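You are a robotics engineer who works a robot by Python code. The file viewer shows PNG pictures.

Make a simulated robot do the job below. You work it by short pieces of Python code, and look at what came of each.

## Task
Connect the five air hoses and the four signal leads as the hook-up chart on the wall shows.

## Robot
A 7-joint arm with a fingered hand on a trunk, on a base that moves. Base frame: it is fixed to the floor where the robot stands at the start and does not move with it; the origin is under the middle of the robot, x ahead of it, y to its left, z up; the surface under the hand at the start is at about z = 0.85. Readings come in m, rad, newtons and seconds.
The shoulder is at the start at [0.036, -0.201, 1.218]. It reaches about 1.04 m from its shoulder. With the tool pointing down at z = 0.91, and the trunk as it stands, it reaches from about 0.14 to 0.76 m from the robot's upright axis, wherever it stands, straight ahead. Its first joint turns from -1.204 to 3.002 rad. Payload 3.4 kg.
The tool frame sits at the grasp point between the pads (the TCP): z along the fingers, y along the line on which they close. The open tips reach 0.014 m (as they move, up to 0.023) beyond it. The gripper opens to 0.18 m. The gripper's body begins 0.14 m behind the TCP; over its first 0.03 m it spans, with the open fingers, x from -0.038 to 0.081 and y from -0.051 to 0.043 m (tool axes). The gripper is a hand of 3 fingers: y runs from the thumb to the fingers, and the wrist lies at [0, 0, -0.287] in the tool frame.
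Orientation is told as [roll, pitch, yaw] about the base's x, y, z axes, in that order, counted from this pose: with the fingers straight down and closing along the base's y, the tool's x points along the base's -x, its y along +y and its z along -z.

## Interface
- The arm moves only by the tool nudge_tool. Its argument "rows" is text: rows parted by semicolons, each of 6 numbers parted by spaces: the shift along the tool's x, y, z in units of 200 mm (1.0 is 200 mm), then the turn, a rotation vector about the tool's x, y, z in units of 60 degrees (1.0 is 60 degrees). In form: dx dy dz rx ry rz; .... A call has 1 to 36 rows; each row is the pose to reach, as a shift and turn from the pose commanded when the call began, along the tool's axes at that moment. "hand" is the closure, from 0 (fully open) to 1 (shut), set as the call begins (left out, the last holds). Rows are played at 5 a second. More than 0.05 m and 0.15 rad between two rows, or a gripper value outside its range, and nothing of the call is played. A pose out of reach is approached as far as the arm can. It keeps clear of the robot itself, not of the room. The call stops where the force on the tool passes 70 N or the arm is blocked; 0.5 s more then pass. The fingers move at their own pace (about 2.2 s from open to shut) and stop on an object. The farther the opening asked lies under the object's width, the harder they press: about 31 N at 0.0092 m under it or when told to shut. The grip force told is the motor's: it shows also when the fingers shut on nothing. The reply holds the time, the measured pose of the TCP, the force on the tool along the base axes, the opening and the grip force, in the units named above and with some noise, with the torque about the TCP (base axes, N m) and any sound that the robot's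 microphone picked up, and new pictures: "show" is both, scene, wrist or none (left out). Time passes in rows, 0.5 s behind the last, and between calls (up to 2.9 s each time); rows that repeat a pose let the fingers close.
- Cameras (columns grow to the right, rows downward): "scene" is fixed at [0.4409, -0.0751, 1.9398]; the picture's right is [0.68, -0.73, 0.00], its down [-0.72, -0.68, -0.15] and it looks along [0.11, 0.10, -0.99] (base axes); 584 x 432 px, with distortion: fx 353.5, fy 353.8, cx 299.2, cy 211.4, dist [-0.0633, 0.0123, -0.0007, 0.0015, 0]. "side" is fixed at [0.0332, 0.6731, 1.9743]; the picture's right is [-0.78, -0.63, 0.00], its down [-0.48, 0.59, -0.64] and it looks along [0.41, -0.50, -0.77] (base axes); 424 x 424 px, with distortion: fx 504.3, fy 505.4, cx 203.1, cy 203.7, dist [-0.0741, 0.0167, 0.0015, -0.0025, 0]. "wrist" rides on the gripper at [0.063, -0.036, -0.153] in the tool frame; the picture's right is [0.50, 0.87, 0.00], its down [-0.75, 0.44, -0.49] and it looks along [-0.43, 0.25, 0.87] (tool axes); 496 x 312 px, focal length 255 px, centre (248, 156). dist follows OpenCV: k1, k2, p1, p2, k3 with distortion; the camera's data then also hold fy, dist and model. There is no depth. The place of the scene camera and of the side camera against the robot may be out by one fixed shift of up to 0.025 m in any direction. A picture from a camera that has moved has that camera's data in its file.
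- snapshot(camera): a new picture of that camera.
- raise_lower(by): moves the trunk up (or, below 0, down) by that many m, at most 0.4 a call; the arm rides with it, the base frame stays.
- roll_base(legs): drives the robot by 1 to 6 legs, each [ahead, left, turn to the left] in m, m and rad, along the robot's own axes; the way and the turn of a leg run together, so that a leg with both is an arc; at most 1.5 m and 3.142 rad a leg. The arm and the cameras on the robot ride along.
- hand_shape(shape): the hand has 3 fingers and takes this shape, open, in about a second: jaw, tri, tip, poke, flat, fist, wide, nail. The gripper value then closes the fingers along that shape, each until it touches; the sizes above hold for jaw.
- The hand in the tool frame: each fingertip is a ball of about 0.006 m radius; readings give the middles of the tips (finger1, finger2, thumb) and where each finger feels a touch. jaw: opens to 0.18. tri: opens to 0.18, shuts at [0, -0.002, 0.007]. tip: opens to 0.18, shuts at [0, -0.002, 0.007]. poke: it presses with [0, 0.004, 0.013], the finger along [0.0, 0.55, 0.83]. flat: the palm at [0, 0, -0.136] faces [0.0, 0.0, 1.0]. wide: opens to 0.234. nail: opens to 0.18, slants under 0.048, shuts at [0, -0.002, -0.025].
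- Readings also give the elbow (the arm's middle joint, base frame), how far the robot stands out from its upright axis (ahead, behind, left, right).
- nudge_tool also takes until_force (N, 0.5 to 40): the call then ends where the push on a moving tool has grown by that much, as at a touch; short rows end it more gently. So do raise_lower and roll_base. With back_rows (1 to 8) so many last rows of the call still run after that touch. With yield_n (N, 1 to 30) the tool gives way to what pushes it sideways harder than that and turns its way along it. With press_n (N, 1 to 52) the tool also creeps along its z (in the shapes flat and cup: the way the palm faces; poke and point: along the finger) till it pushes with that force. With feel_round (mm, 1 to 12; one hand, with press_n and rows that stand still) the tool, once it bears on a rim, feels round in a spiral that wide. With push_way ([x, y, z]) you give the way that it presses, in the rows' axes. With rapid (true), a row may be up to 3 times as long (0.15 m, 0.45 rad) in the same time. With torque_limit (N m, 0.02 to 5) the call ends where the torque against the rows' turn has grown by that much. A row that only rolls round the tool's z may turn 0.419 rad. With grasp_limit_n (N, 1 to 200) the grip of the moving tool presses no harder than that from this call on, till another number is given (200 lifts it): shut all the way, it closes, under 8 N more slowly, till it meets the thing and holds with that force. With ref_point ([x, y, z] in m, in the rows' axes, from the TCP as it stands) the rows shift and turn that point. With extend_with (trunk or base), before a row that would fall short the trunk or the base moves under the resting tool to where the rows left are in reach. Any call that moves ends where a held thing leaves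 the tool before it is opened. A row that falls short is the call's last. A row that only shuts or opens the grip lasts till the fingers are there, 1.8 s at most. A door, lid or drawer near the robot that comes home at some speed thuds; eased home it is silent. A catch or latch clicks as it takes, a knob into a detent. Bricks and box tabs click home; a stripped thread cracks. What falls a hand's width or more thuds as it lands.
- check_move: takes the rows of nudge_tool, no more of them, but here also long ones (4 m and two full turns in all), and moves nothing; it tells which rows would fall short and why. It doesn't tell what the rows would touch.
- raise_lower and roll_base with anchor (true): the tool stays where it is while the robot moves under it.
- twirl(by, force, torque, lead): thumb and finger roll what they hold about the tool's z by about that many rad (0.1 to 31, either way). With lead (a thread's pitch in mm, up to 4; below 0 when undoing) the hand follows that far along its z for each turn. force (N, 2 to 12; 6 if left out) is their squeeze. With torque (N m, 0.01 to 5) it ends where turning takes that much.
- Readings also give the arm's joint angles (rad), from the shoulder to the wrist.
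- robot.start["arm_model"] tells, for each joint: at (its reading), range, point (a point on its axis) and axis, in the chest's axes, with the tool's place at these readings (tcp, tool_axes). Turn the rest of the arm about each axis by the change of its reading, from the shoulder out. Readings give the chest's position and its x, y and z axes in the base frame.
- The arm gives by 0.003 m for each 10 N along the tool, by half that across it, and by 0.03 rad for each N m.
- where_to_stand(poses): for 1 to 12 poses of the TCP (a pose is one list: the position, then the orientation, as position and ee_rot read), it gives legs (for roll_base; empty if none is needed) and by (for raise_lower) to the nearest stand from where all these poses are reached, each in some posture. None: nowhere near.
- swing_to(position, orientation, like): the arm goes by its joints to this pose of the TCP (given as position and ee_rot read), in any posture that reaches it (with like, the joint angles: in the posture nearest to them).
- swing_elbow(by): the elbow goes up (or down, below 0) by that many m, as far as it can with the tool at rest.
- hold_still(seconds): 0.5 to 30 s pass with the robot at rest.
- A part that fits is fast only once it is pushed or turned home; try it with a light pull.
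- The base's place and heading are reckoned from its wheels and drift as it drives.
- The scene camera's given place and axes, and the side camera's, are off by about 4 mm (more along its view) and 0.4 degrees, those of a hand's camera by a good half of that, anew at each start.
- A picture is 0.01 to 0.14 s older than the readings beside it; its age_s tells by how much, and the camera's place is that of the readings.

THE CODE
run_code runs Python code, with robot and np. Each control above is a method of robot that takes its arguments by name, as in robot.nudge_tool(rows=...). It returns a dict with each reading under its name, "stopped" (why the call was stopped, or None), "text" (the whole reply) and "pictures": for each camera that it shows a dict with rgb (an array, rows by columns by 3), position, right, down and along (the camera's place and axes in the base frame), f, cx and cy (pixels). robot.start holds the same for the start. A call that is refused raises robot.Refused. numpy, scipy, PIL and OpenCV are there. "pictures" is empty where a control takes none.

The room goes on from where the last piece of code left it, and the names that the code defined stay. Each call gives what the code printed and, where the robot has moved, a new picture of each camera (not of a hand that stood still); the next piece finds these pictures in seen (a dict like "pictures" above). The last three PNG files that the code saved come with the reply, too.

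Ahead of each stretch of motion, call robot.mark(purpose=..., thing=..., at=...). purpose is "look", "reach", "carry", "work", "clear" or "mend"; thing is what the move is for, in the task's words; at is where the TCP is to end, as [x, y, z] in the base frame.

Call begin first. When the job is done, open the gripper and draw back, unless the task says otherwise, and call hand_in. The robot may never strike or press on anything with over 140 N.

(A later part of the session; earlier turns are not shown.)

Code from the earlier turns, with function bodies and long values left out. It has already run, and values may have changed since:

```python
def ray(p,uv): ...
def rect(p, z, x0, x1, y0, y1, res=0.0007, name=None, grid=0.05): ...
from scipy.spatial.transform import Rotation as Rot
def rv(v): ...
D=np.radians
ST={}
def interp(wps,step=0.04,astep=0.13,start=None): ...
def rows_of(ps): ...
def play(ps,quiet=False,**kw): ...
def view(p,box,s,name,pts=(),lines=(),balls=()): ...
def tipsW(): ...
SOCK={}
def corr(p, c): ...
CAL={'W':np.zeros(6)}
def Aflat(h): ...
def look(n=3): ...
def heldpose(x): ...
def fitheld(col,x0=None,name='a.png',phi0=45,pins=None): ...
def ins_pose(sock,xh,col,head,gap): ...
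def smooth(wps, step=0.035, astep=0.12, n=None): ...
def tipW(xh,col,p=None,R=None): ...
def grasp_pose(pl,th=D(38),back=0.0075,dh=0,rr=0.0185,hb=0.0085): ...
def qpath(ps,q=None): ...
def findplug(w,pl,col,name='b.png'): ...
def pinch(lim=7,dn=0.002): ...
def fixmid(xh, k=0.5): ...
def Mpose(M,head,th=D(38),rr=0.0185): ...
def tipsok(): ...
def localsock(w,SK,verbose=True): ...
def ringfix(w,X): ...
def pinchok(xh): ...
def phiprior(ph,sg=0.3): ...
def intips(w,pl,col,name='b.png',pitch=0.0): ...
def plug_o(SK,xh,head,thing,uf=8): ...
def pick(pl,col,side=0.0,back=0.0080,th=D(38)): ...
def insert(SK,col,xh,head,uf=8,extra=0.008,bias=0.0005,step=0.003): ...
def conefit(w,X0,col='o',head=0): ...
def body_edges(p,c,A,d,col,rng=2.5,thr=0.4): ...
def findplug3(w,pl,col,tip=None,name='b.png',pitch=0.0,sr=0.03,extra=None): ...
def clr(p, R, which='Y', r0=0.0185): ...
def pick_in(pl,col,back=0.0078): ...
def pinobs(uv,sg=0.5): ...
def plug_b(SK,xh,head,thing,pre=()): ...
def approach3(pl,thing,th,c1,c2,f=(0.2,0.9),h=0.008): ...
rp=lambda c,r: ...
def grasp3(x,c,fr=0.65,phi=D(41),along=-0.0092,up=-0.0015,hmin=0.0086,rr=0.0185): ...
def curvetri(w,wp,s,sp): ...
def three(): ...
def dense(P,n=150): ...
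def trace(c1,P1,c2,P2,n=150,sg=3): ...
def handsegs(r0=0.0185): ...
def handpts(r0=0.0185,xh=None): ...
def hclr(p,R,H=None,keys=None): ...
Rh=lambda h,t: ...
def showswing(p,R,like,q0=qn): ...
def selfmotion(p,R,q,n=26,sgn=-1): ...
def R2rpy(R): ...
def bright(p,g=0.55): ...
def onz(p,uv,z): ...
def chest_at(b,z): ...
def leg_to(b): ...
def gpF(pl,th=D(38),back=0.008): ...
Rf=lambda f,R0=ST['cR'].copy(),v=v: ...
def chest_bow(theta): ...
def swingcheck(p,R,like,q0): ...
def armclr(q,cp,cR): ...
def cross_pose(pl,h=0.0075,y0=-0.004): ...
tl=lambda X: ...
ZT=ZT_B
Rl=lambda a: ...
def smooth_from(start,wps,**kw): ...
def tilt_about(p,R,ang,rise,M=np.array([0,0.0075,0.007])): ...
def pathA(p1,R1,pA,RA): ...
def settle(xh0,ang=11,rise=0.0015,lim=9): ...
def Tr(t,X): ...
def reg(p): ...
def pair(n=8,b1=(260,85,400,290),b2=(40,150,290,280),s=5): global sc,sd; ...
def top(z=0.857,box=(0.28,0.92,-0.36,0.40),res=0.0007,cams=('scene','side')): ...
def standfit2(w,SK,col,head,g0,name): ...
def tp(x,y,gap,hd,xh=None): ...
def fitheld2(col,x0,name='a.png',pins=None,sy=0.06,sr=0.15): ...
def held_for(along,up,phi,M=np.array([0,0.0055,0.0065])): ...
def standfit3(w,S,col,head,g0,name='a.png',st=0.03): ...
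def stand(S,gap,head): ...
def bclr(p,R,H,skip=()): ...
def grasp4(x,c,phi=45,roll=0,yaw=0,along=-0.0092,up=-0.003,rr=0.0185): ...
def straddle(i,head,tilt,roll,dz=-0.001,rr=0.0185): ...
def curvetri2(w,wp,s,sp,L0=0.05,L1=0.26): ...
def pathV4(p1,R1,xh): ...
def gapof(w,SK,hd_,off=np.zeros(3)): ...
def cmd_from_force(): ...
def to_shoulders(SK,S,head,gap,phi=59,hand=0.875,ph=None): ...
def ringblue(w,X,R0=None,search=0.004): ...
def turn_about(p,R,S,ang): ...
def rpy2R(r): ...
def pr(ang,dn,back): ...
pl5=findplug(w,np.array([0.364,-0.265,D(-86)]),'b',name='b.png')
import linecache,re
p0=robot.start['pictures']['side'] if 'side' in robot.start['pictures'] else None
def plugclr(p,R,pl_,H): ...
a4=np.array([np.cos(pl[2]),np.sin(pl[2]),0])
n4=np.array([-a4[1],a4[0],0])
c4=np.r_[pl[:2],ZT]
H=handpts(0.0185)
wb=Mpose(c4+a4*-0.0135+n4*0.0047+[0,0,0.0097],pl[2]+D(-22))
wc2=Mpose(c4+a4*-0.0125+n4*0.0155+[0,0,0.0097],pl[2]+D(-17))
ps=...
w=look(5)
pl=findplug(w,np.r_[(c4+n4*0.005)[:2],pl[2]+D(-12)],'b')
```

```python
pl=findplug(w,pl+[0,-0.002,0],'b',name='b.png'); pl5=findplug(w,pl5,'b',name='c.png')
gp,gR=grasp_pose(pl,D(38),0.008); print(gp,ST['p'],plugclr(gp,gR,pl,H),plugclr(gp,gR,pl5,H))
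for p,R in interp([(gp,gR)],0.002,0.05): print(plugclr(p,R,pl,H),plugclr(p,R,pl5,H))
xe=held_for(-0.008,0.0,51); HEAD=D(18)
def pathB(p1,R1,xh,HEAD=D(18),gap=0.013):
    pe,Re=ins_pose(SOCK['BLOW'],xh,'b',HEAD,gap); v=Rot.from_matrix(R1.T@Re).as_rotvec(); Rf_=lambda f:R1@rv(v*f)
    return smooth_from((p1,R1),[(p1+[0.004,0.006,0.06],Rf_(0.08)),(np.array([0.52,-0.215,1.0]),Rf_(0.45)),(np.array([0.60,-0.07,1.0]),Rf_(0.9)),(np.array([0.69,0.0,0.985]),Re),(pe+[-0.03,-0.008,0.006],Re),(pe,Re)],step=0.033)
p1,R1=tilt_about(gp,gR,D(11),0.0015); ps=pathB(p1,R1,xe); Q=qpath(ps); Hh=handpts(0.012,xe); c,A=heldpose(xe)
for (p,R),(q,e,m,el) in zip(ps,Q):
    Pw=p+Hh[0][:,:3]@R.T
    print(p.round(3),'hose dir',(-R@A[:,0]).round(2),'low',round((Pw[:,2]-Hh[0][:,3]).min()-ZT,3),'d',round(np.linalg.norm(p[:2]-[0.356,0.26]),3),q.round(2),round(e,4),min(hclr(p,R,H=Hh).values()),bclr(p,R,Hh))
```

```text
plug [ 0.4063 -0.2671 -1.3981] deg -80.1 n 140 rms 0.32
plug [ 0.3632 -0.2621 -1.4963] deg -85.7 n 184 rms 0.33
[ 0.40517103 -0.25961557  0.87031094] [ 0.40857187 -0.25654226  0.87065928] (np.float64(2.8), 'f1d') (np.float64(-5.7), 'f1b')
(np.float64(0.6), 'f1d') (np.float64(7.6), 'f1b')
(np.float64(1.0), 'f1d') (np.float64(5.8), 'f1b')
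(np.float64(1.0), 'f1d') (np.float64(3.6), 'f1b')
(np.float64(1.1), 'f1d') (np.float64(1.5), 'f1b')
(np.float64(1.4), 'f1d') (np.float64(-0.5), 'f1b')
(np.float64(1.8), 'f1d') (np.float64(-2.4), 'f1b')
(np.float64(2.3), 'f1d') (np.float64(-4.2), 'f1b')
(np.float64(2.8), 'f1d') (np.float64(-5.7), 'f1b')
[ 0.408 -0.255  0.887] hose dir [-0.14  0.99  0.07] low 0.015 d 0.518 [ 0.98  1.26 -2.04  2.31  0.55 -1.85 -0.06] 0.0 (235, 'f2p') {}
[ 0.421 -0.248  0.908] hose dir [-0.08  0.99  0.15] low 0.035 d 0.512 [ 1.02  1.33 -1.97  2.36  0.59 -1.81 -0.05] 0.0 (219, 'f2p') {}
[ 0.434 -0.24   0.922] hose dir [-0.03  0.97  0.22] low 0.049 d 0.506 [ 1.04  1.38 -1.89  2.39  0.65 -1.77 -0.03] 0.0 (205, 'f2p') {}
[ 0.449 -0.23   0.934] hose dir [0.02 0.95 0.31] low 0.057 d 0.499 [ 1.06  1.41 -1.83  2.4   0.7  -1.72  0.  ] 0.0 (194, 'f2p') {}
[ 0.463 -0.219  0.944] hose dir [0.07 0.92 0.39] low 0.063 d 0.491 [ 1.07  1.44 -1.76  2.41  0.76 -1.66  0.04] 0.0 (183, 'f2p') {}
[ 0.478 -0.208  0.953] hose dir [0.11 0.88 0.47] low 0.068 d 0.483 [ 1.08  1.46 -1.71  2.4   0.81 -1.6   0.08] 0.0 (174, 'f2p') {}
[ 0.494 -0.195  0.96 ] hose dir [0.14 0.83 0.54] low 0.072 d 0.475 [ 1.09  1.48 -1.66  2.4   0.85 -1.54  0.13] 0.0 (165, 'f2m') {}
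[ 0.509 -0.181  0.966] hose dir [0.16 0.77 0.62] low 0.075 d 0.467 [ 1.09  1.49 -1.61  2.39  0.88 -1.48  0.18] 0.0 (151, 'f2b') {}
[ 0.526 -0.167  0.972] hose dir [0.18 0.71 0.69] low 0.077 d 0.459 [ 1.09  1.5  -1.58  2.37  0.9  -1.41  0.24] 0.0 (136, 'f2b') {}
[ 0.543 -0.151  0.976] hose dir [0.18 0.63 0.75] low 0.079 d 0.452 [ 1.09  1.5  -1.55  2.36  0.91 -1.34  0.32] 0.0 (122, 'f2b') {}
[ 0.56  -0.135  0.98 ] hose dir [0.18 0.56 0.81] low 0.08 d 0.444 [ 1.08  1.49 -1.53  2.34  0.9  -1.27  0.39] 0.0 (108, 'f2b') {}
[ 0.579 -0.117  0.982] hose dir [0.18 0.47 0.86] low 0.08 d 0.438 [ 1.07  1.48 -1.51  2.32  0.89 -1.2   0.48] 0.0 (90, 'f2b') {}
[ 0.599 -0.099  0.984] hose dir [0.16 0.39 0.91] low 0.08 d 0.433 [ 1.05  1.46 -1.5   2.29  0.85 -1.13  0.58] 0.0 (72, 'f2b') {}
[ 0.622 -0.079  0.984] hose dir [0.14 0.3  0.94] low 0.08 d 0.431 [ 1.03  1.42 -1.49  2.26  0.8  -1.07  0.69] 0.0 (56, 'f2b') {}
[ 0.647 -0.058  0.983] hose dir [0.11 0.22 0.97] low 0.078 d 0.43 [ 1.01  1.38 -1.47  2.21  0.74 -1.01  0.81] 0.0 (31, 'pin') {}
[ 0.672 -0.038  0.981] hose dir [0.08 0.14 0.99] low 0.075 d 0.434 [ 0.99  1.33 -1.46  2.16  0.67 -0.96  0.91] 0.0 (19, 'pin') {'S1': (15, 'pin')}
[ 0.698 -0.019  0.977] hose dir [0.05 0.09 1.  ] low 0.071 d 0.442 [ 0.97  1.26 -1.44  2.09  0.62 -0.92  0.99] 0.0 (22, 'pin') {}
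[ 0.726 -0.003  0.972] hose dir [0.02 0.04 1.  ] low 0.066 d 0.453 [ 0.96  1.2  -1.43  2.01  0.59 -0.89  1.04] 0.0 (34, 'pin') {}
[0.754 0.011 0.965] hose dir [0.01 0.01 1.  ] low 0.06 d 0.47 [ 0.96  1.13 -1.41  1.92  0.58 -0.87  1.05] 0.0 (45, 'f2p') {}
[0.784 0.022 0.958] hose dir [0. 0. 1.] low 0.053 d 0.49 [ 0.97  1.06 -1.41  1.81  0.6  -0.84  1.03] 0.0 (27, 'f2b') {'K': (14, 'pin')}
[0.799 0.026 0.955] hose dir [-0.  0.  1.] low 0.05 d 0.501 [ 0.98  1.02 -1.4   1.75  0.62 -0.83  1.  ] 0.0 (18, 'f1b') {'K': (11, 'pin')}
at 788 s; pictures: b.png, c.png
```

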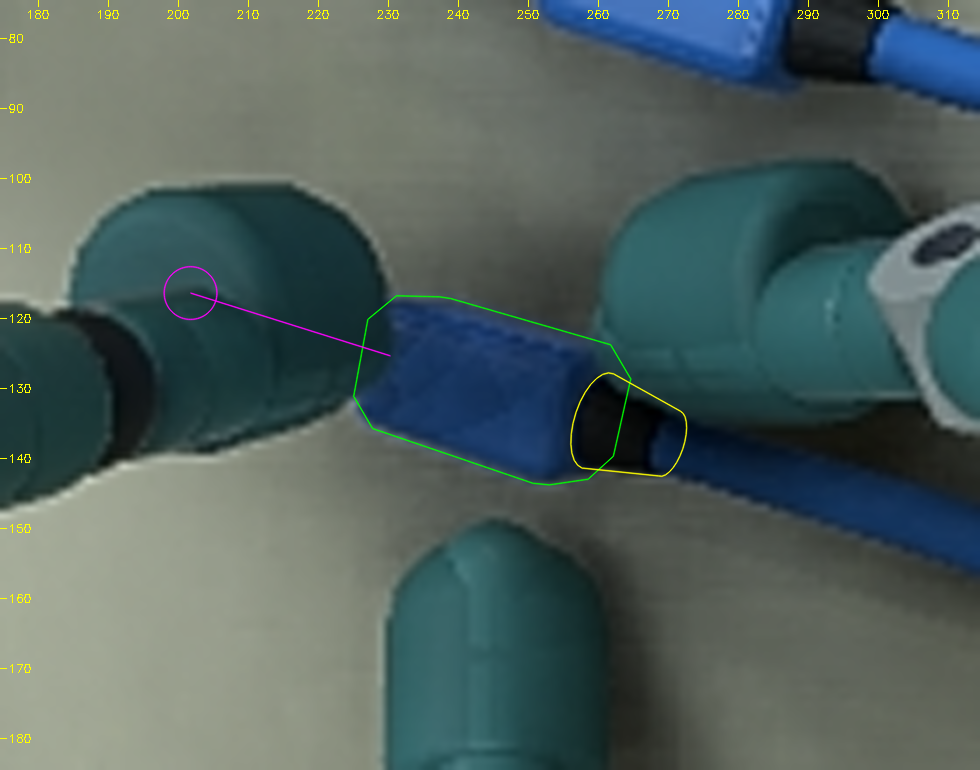

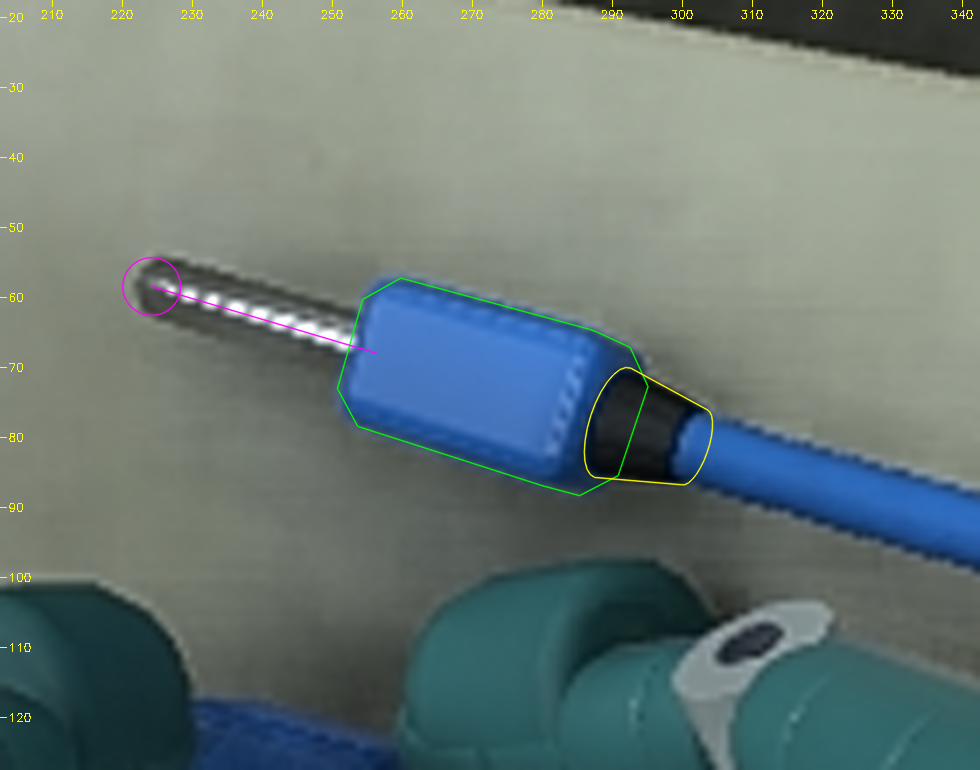

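```python
gp,gR=grasp_pose(pl,D(38),0.008,dh=D(-3)); n_=np.array([-np.sin(pl[2]),np.cos(pl[2]),0]); gp=gp+n_*0.001
robot.mark(purpose="reach",thing="air hose for V1 to VACUUM BLOW (right plug)",at=gp.tolist())
r=play(interp([(gp+[0,0,0.001],gR,0.003),(gp-[0,0,0.0028],gR,0.002)],astep=0.09))
w=look(); print('tips h',[round(float(t[2]-ZT)*1e3,1) for t in tipsW()]); pl,T=intips(w,pl,'b'); xh0=None
if tipsok() and -0.0118<T[:2,0].mean()<-0.0078 and abs(T[:2,1].mean())<0.003:
    w=pinch(); xh0=fitheld('b',phi0=41); c,A=heldpose(xh0); T=(np.array(ST['r']['fingertips'])-c)@A
    if pinchok(xh0) and T[:2,0].mean()<-0.0045:
        robot.mark(purpose='carry',thing='air hose, right plug to VACUUM BLOW',at=ins_pose(SOCK['BLOW'],xe,'b',HEAD,0.013)[0].tolist())
        xh1=settle(xh0)
    else: print('POOR PINCH')
else: print('NOT PINCHED')
```

```text
t 789.4 stop None p [0.4066, -0.2602, 0.8687] rpy [-0.667, -0.007, 0.125] F [-0.8, 0.4, 2.9] T [-0.01, -0.05, 0.0] w 0.0227 gf 0.1
   tips [[0.0161, 0.0088, 0.007], [-0.0151, 0.0077, 0.0066], [0.0, -0.0185, 0.0084]] q [1.016, 1.354, -2.037, 2.318, 0.565, -1.662, -0.134]
   > touch: [[0.014, 0.0106, 0.0137], [-0.013, 0.0103, 0.0134], -]
   > joints allow a turn about the tool's z of: [3.142, -2.967]
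   > stops so far: 1, the hardest at 72 N
tips h [7.2, 8.5, 23.2]
plug [ 0.4087 -0.2669  0.8579] deg [-77.5   1.1   0.9] n 148 rms 0.23
tips in plug frame [[-12.1, -15.1, -0.0], [-8.6, 15.9, 0.9], [11.3, -1.0, 16.1]]
t 790.4 stop None p [0.4073, -0.2605, 0.8679] rpy [-0.67, -0.007, 0.126] F [0.0, 0.2, 5.5] T [-0.11, 0.0, -0.02] w 0.0133 gf 6.6
   tips [[0.0118, 0.0052, 0.0072], [-0.0113, 0.0046, 0.0072], [-0.0002, -0.0107, 0.0059]] q [1.014, 1.351, -2.037, 2.313, 0.565, -1.663, -0.133]
   > mean force: [-0.46, 0.11, 4.4]
   > touch: [[0.0072, 0.005, 0.0073], [-0.0068, 0.0049, 0.0072], [0.0006, -0.0108, 0.0136]]
   > joints allow a turn about the tool's z of: [3.142, -2.967]
   > stops so far: 1, the hardest at 72 N
tips h [8.1, 8.7, 19.1]
held: phi 39.3 yaw 3.2 roll 3.0 sd [1.2 0.6 2.1] tips in plug frame mm [[-8.7, -11.5, 2.8], [-6.9, 11.5, 2.0], [3.5, 0.4, 13.2]] n 51 22 rms 0.91
t 791.9 stop None p [0.4068, -0.2585, 0.8671] rpy [-0.854, -0.006, 0.127] F [0.2, 0.5, 1.0] T [-0.01, 0.0, 0.01] w 0.0119 gf 8.9
   tips [[0.0117, 0.0052, 0.0057], [-0.0113, 0.0046, 0.0072], [-0.0002, -0.0069, 0.0053]] q [0.97, 1.201, -2.056, 2.25, 0.576, -1.864, -0.023]
   > touch: [[0.0071, 0.0054, 0.0064], [-0.0069, 0.004, 0.0068], [0.0001, -0.004, 0.0075]]
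   > joints allow a turn about the tool's z of: [3.142, -3.142]
   > stops so far: 1, the hardest at 72 N
held: phi 49.0 yaw 3.1 roll 0.3 sd [1.9 0.5 1. ] tips in plug frame mm [[-9.1, -11.5, 2.2], [-6.3, 11.4, 1.5], [-0.8, 0.1, 11.5]] n 33 25 rms 0.98
[[ 0.0117  0.0052  0.0057]
 [-0.0113  0.0046  0.0072]
 [-0.0002 -0.0069  0.0053]] tips h [9.4, 9.0, 18.9]
at 792 s; pictures: scene, wrist, side, b.png, a.png, c.png
```

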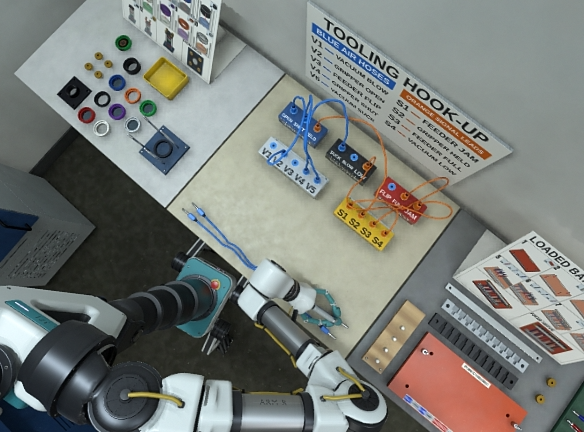

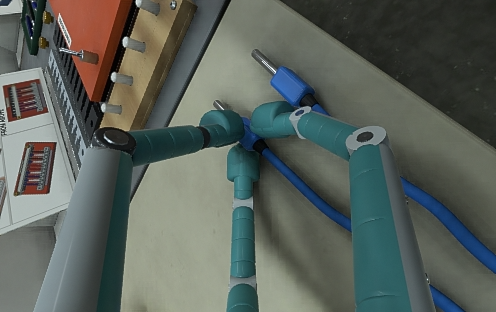

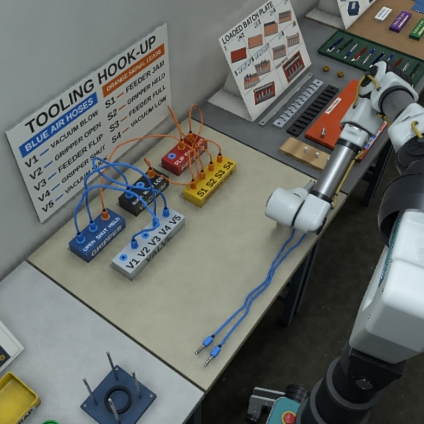

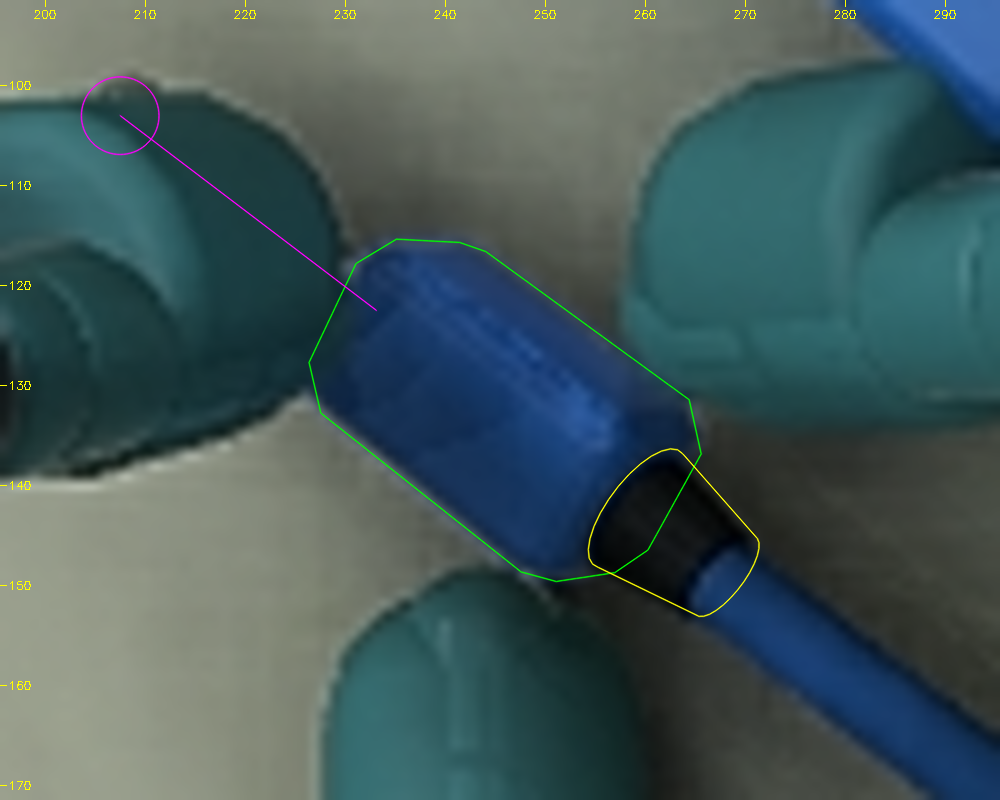

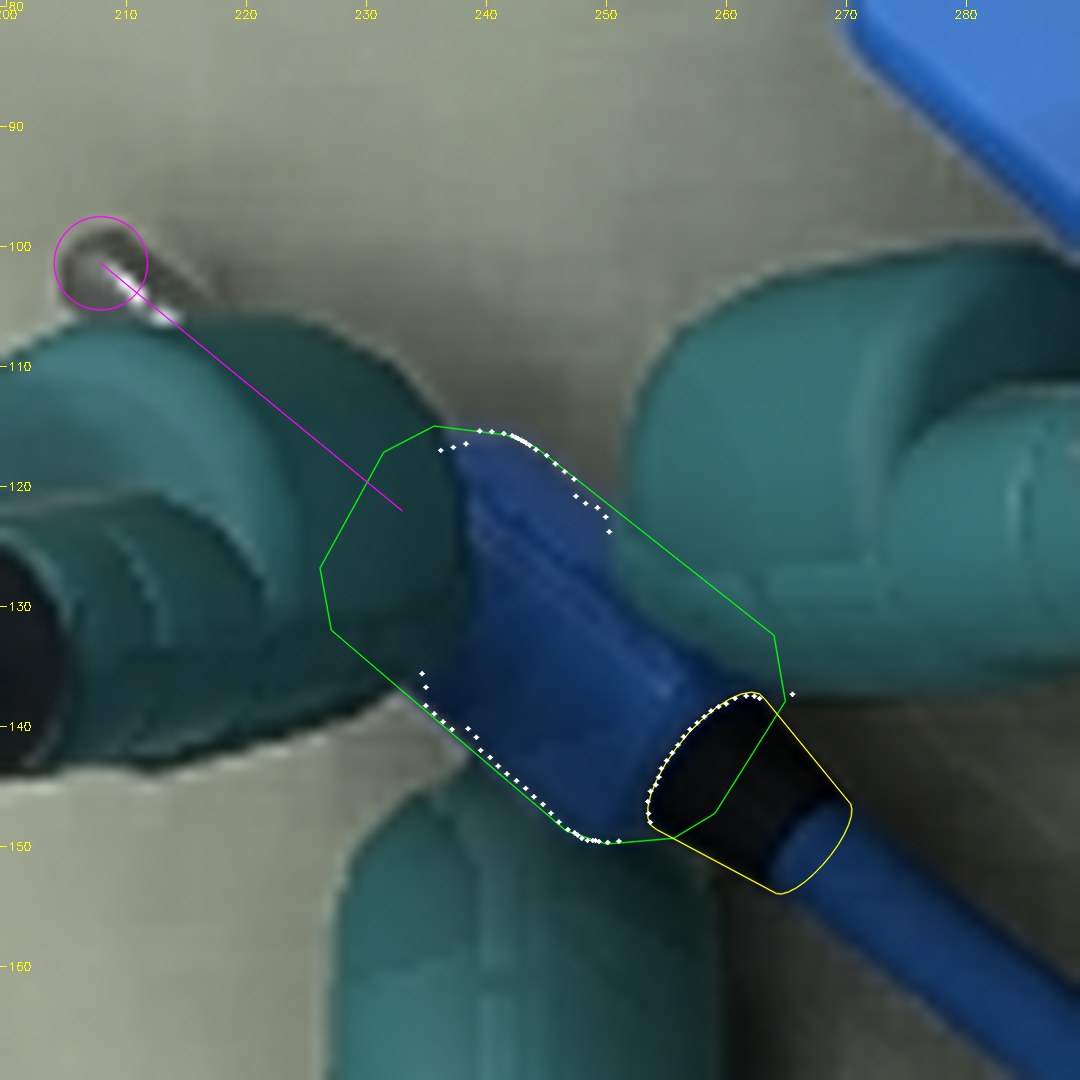

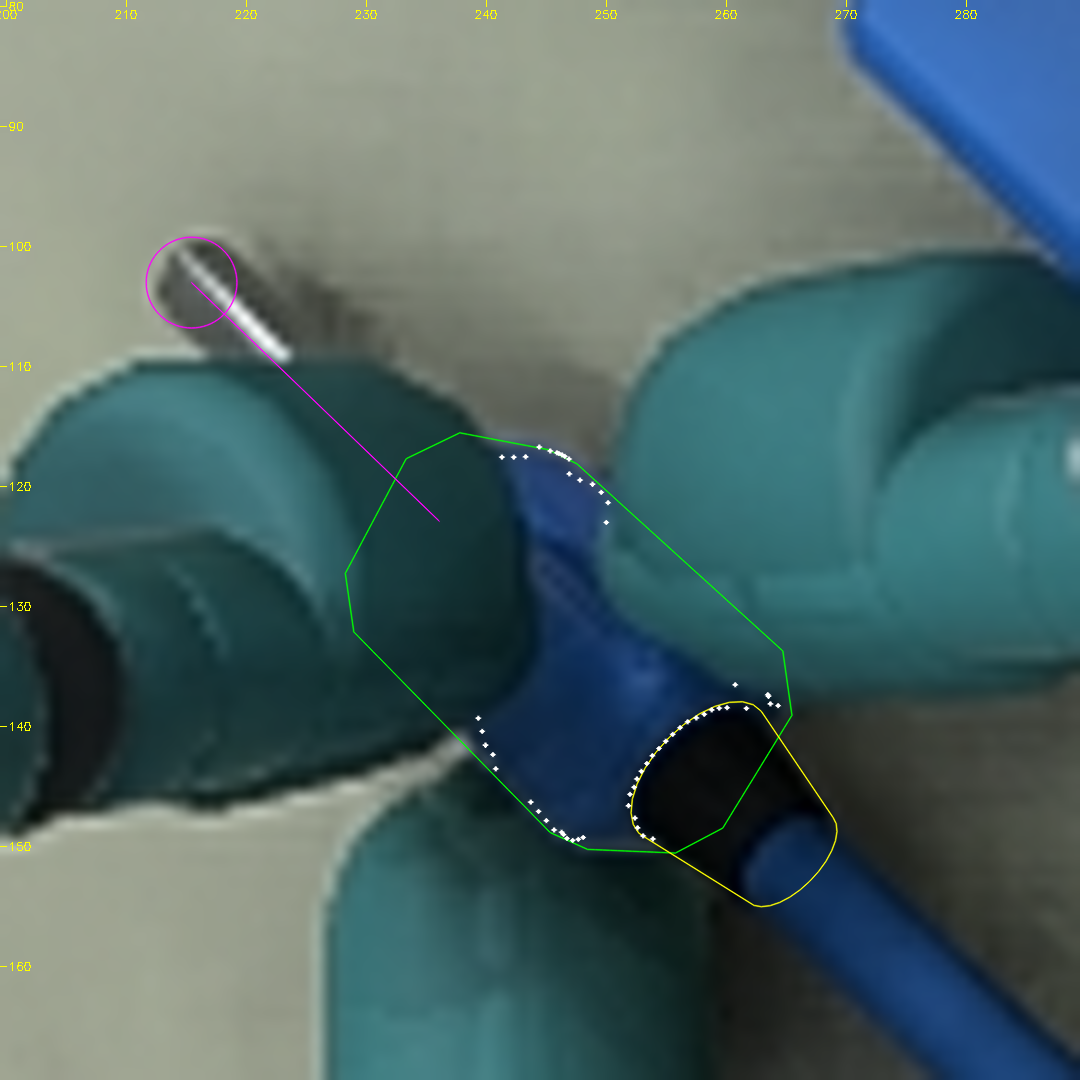

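```python
xa=xh1.copy(); xa[3]=D(51); xa[4]=D(2); xa[5]=0
ps=pathB(ST['cp'].copy(),ST['cR'].copy(),xa,HEAD)
t=robot.check_move(rows=rows_of(ps))['text']; print(t[:60])
if t.startswith('every row'):
    r=play(ps+[ps[-1]],grasp_limit_n=11); w=look(5); xh2=fitheld2('b',xa,name='a.png')
    view(w,(150,40,350,200),6,'b.png',pts=[SOCK[n] for n in ('BLOW','SUCK','LOW')])
```

```text
every row is in reach
fingertips at the last pose, as now be
t 796.7 stop None p [0.7973, 0.0245, 0.9531] rpy [0.68, 0.033, -1.254] F [0.3, 0.0, -0.7] T [-0.04, -0.02, -0.01] w 0.0109 gf 11.1
   tips [[0.012, 0.0024, 0.0063], [-0.0099, 0.0062, 0.0055], [-0.001, -0.0026, 0.0039]] q [1.134, 1.052, -1.616, 1.77, 0.625, -0.747, 1.107]
   > touch: [[0.0078, 0.0025, 0.0056], [-0.0061, 0.0055, 0.0056], [0.001, 0.0, 0.0069]]
   > joints allow a turn about the tool's z of: [3.665, -4.712]
   > stops so far: 1, the hardest at 72 N
held: phi 57.0 yaw 12.2 roll -9.2 sd [3.4 1.5 4.8] tips [[-8.7, -11.1, 4.3], [-6.8, 11.0, 5.1], [-5.4, 0.4, 11.8]] n 23 45 rms 0.54
at 797 s; pictures: scene, wrist, side, a.png, b.png
```

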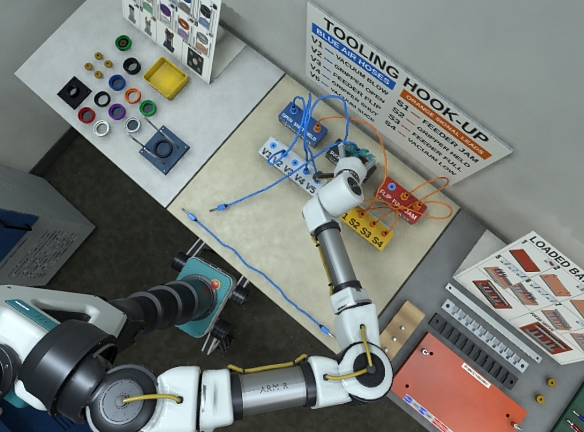

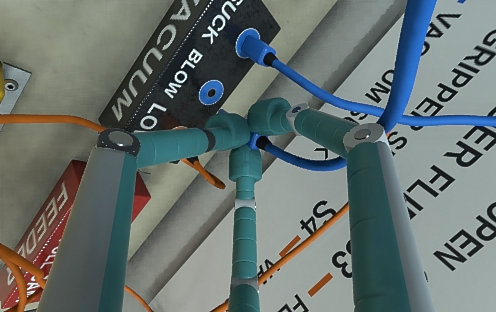

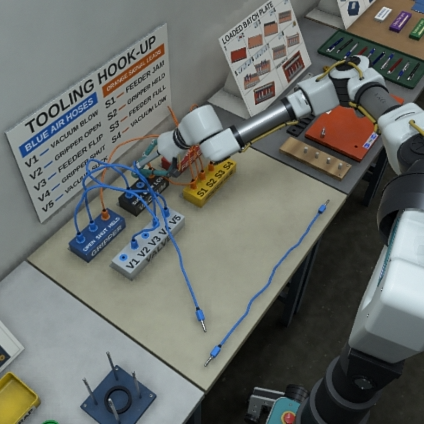

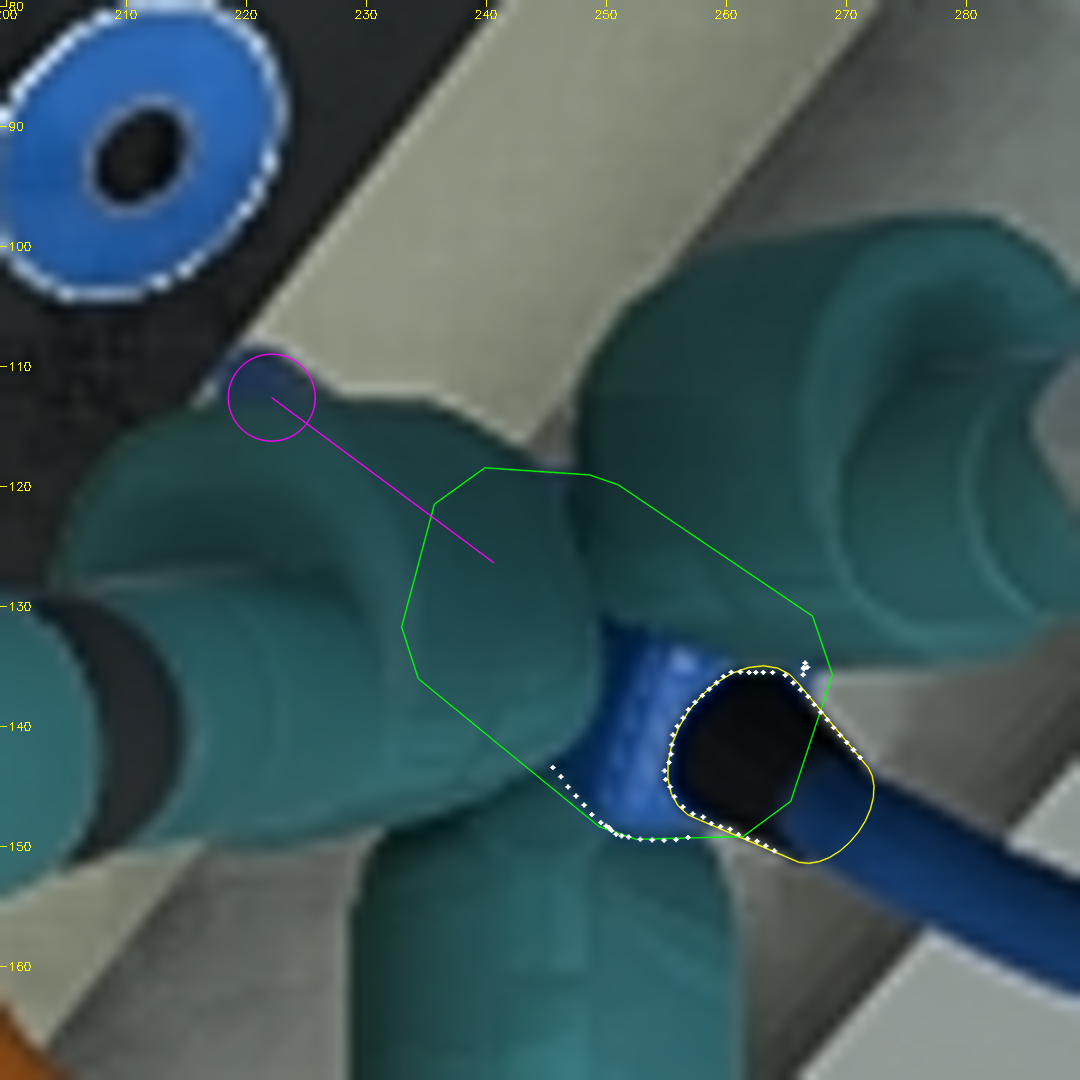

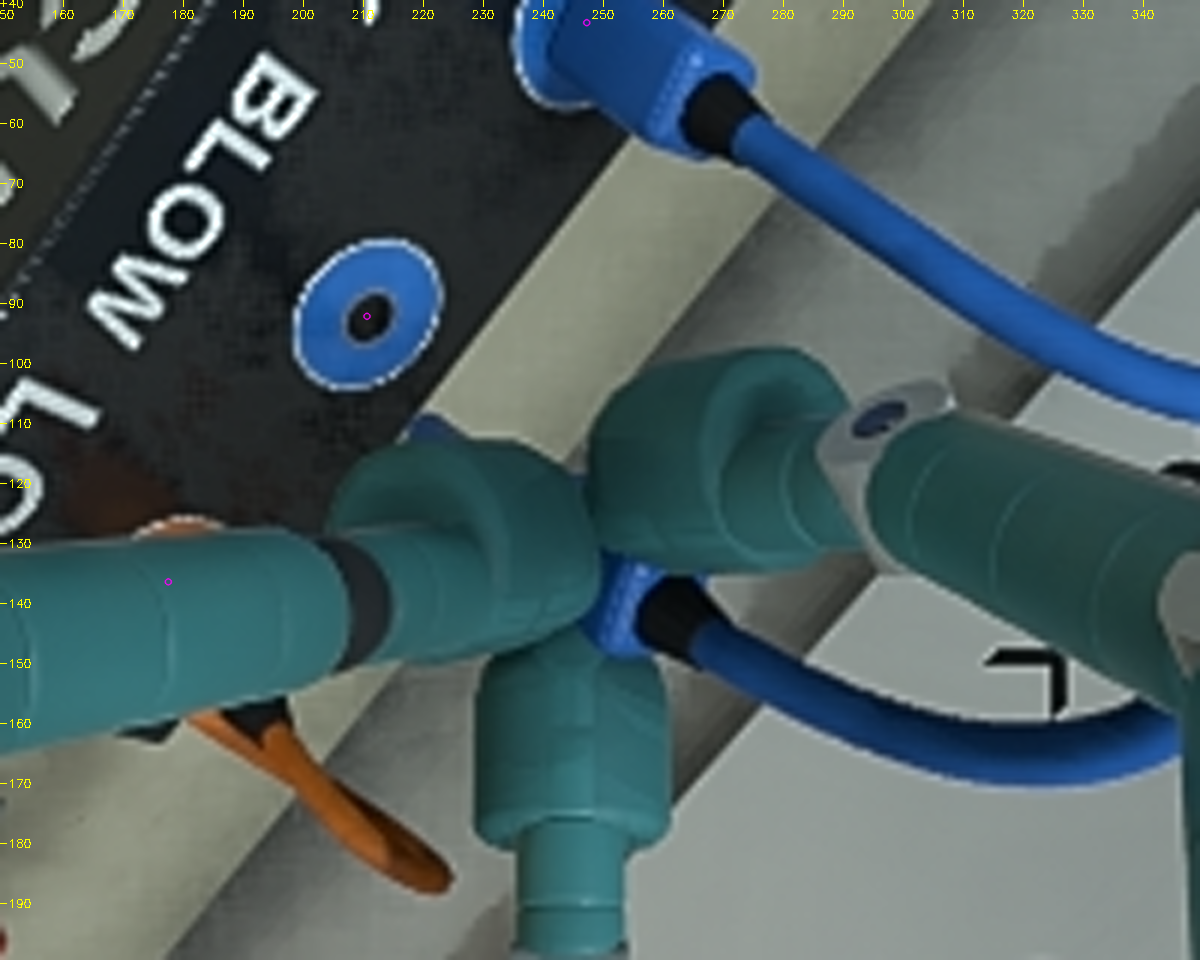

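```python
w=look(12); view(w,(205,98,240,125),28,'c.png')
xx=fitheld2('b',xh2,pins=pinobs(np.array([221.5,112.1]),0.15),sy=0.2,sr=0.15); xf=fixmid(xx)
S=localsock(w,'BLOW'); o=ringfix(w,S); print((S-SOCK['BLOW'])*1e3,(o[0]-SOCK['BLOW'])*1e3,o[1])
print('tip now',((tipW(xf,'b')-S)*1e3).round(1),'axis',(ST['R']@heldpose(xf)[1][:,0]).round(3),'plug up',(ST['R']@heldpose(xf)[1][:,2]).round(3))
for hd in (8,14,18,24):
    for g in (0.004,-0.014):
        p,R=ins_pose(S,xf,'b',D(hd),g); Hh=handpts(0.012,xf)
        print(hd,g,p.round(4),np.degrees(Rot.from_matrix(R@ST['R'].T).as_rotvec()).round(1),{k:v for k,v in hclr(p,R,Hh).items() if v[0]<25},bclr(p,R,Hh))
```

```text
held: phi 56.1 yaw 12.0 roll -10.2 sd [0.3 0.2 3.1] tips [[-8.7, -11.1, 4.1], [-6.8, 11.0, 5.3], [-5.3, 0.3, 11.8]] n 21 46 rms 0.41
  ring SUCK [ 0.3  0.2 -0.1] 11.2 55
  ring BLOW [ 0.9 -0.  -0.7] 11.12 72
[ 0.82668294  0.01833542 -0.60784078] [ 8.41926837e-01 -5.56225881e-05 -6.07840778e-01] 120
tip now [ 9.3 -6.3 13.9] axis [ 0.154 -0.135 -0.979] plug up [-0.88  -0.469 -0.074]
8 0.004 [0.7952 0.0267 0.9466] [  9.2   7.5 -19.5] {'h2': (18, 'f1b'), 'o3': (15, 'f2b'), 'h3': (17, 'cam')} {'K': (1, 'pin')}
8 -0.014 [0.7952 0.0267 0.9286] [  9.2   7.5 -19.5] {'h2': (16, 'f1b'), 'o3': (11, 'f2b'), 'h3': (13, 'cam')} {'K': (-3, 'pin'), 'LOW': (8, 'f2b')}
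14 0.004 [0.7954 0.0254 0.9466] [  8.8   7.9 -13.6] {'h2': (19, 'f1b'), 'o4': (24, 'f2p'), 'o3': (14, 'f2b')} {'K': (1, 'pin')}
14 -0.014 [0.7954 0.0254 0.9286] [  8.8   7.9 -13.6] {'h2': (17, 'f1b'), 'o3': (9, 'f2m')} {'K': (-3, 'pin'), 'LOW': (7, 'f2b')}
18 0.004 [0.7956 0.0246 0.9466] [ 8.5  8.2 -9.6] {'h2': (20, 'f1b'), 'o4': (20, 'f2p'), 'o3': (13, 'f2b')} {'K': (1, 'pin')}
18 -0.014 [0.7956 0.0246 0.9286] [ 8.5  8.2 -9.6] {'h2': (17, 'f1b'), 'o3': (7, 'f2m')} {'K': (-3, 'pin'), 'LOW': (7, 'f2b')}
24 0.004 [0.7961 0.0233 0.9466] [ 8.   8.6 -3.6] {'h2': (21, 'f1b'), 'o4': (15, 'f2p'), 'o3': (12, 'f2b')} {'K': (1, 'pin')}
24 -0.014 [0.7961 0.0233 0.9286] [ 8.   8.6 -3.6] {'h2': (18, 'f1b'), 'o4': (23, 'f2p'), 'o3': (5, 'f2m')} {'K': (-3, 'pin'), 'LOW': (7, 'f2b')}
at 797 s; pictures: c.png, a.png
```

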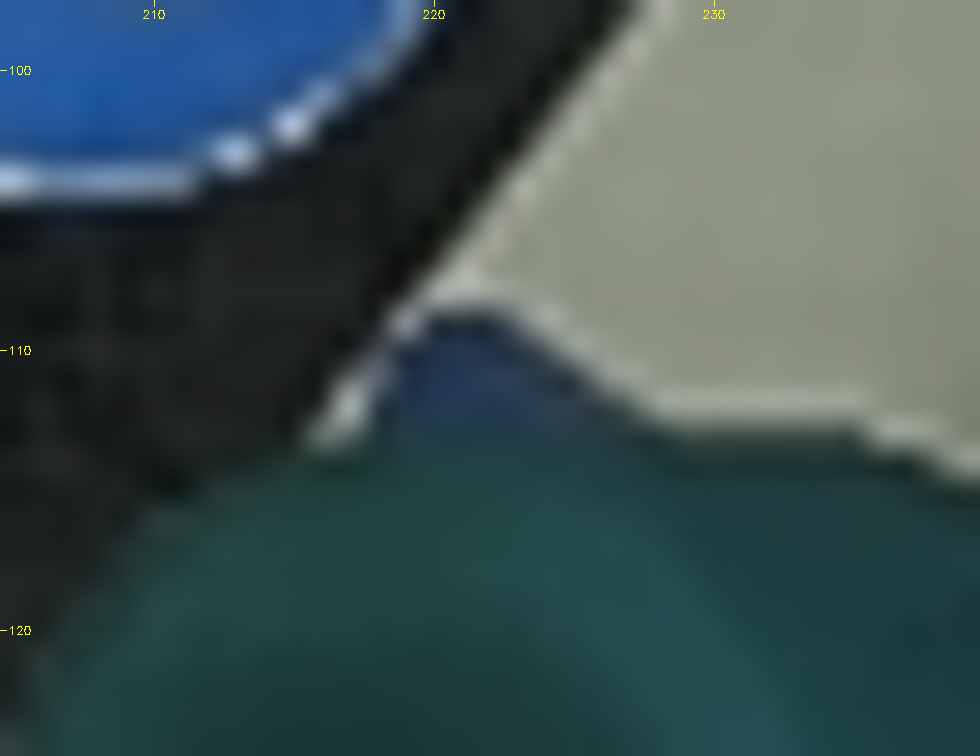

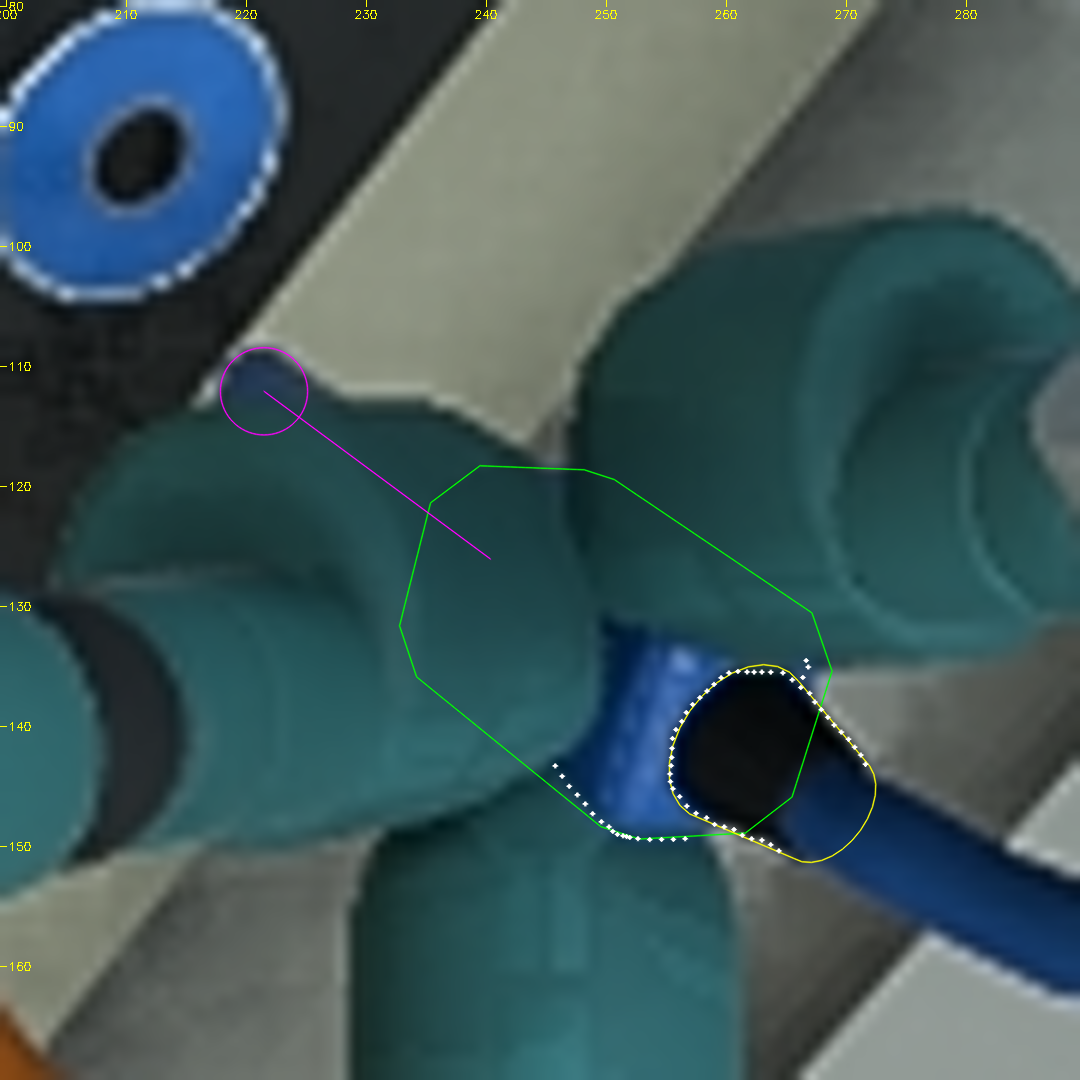

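```python
HEAD=D(15)
p,R=ins_pose(S+[-0.0005,0.0005,0],xf,'b',HEAD,0.0035)
robot.mark(purpose='carry',thing='air hose, right plug to VACUUM BLOW',at=ins_pose(S,xf,'b',HEAD,-0.014)[0].tolist())
r=play(interp([(p,R)],0.006,0.08),grasp_limit_n=10); w=look(10)
xh3=fitheld2('b',xx,sy=0.3,sr=0.2); xf=fixmid(xh3); S=localsock(w,'BLOW')
print('tip now',((tipW(xf,'b')-S)*1e3).round(1),'axis',(ST['R']@heldpose(xf)[1][:,0]).round(3))
view(w,(200,92,245,127),22,'c.png',pts=[S])
```

```text
t 798.4 stop None p [0.7958, 0.0278, 0.9435] rpy [0.571, 0.21, -1.492] F [-0.7, 0.2, -0.9] T [0.05, 0.0, 0.02] w 0.012 gf 10.1
   tips [[0.012, 0.0009, 0.0066], [-0.0097, 0.0051, 0.0051], [0.0001, -0.0017, 0.0033]] q [1.124, 1.019, -1.559, 1.737, 0.78, -0.803, 1.264]
   > touch: [[0.0083, 0.0012, 0.0064], [-0.006, 0.0042, 0.0058], [0.0013, 0.0007, 0.0061]]
   > joints allow a turn about the tool's z of: [3.491, -4.887]
   > stops so far: 1, the hardest at 72 N
held: phi 62.1 yaw 15.9 roll -7.3 sd [4.1 1.8 3.1] tips [[-9.0, -11.1, 6.7], [-6.2, 10.9, 6.5], [-7.5, 0.2, 12.1]] n 19 49 rms 0.41
  ring SUCK [-0.3  1.  -0.1] 11.18 54
  ring BLOW [-0.4  1.  -0.1] 11.18 40
tip now [ 6.6 -1.4  1.5] axis [ 0.102 -0.062 -0.993]
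at 799 s; pictures: scene, wrist, side, a.png, c.png
```

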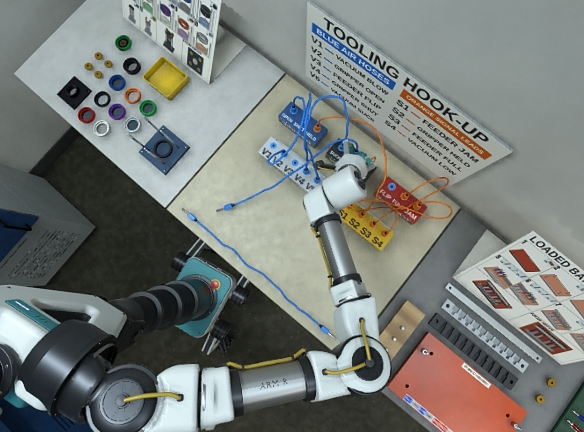

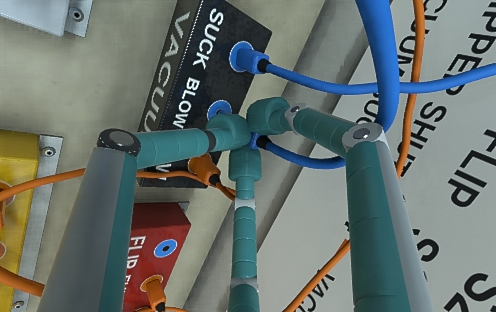

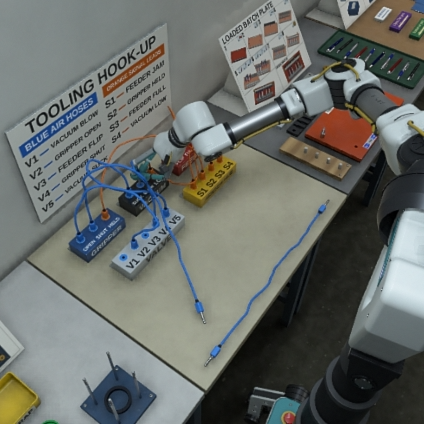

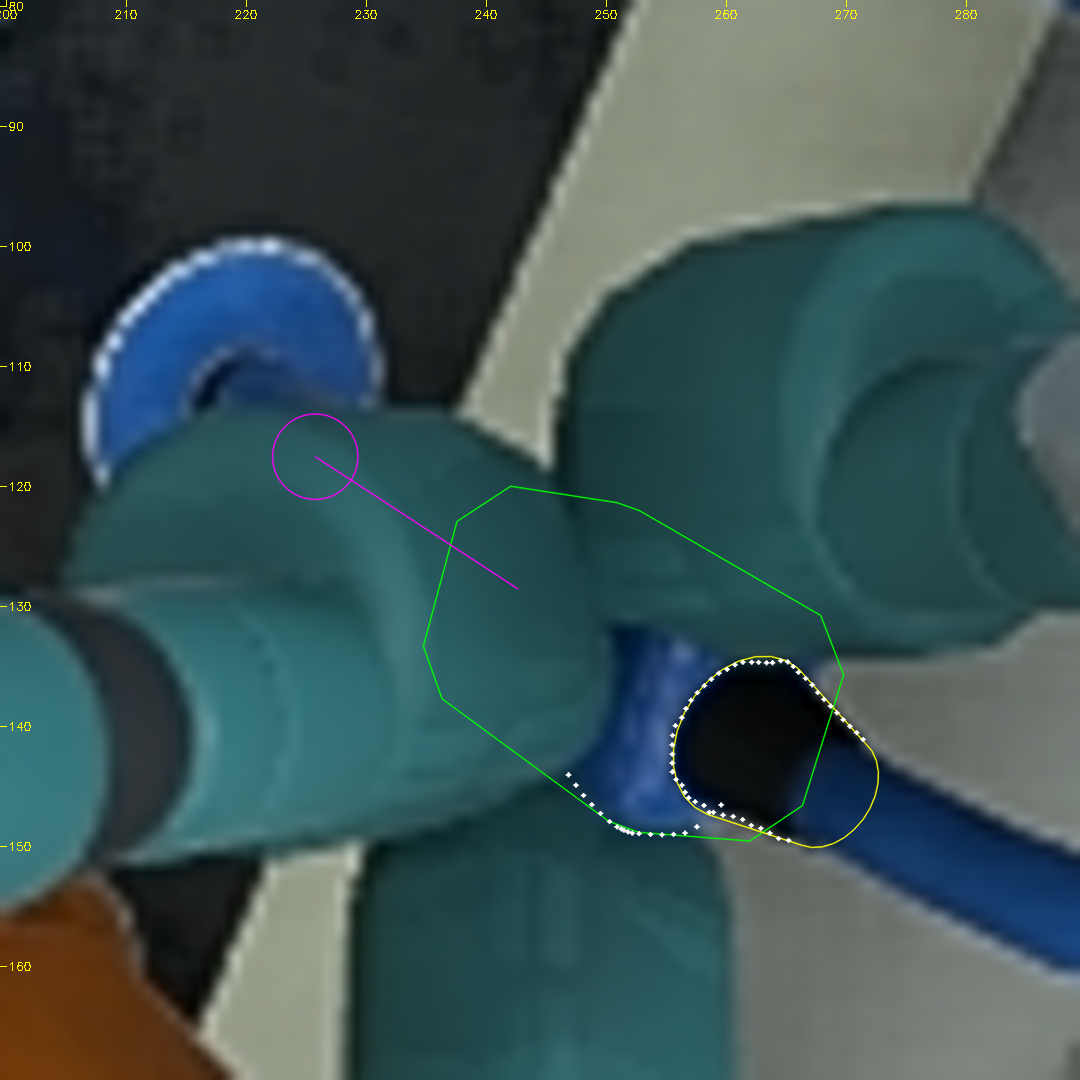

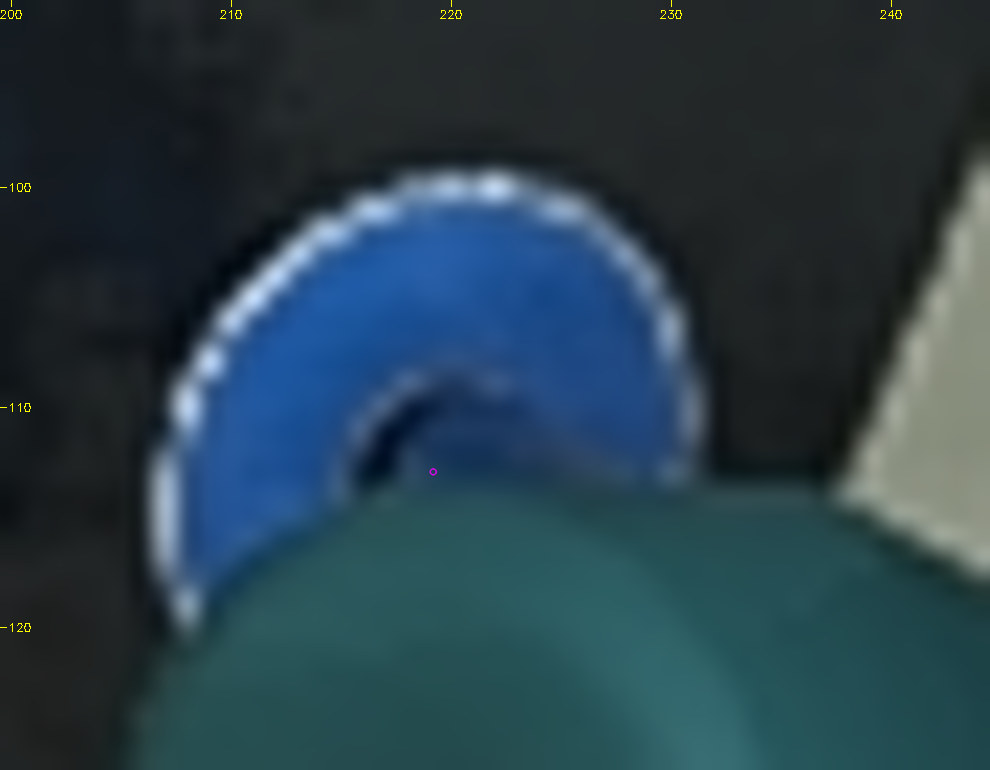

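```python
xx=fitheld2('b',xx,pins=pinobs(np.array([221.2,113.0]),0.15),sy=0.3,sr=0.15); xf=fixmid(xx)
o=ringfix(w,S); print((S-SOCK['BLOW'])*1e3,(o[0]-SOCK['BLOW'])*1e3,o[1])
for x_ in (xx,xf): print('tip now',((tipW(x_,'b')-S)*1e3).round(1),'axis',(ST['R']@heldpose(x_)[1][:,0]).round(3),'up',(ST['R']@heldpose(x_)[1][:,2]).round(3))
print(w['position'],ray(w,np.array([221.2,113.0])))
```

```text
held: phi 56.0 yaw 13.4 roll -10.6 sd [0.3 0.2 2. ] tips [[-7.8, -11.1, 5.0], [-6.2, 11.0, 6.4], [-6.3, -0.1, 11.1]] n 18 46 rms 0.44
[-0.36160444  1.00174986 -0.10322012] [-0.34875383  0.93988206 -0.10322012] 73
tip now [-0.7  1.1  2.2] axis [ 0.001 -0.024 -1.   ] up [-0.964 -0.266  0.005]
tip now [0.5 0.9 1.2] axis [ 0.001 -0.024 -1.   ] up [-0.964 -0.266  0.005]
[0.6806115  0.0599161  1.06402639] [ 0.58439217 -0.13769757 -0.79970318]
at 799 s; pictures: a.png
```

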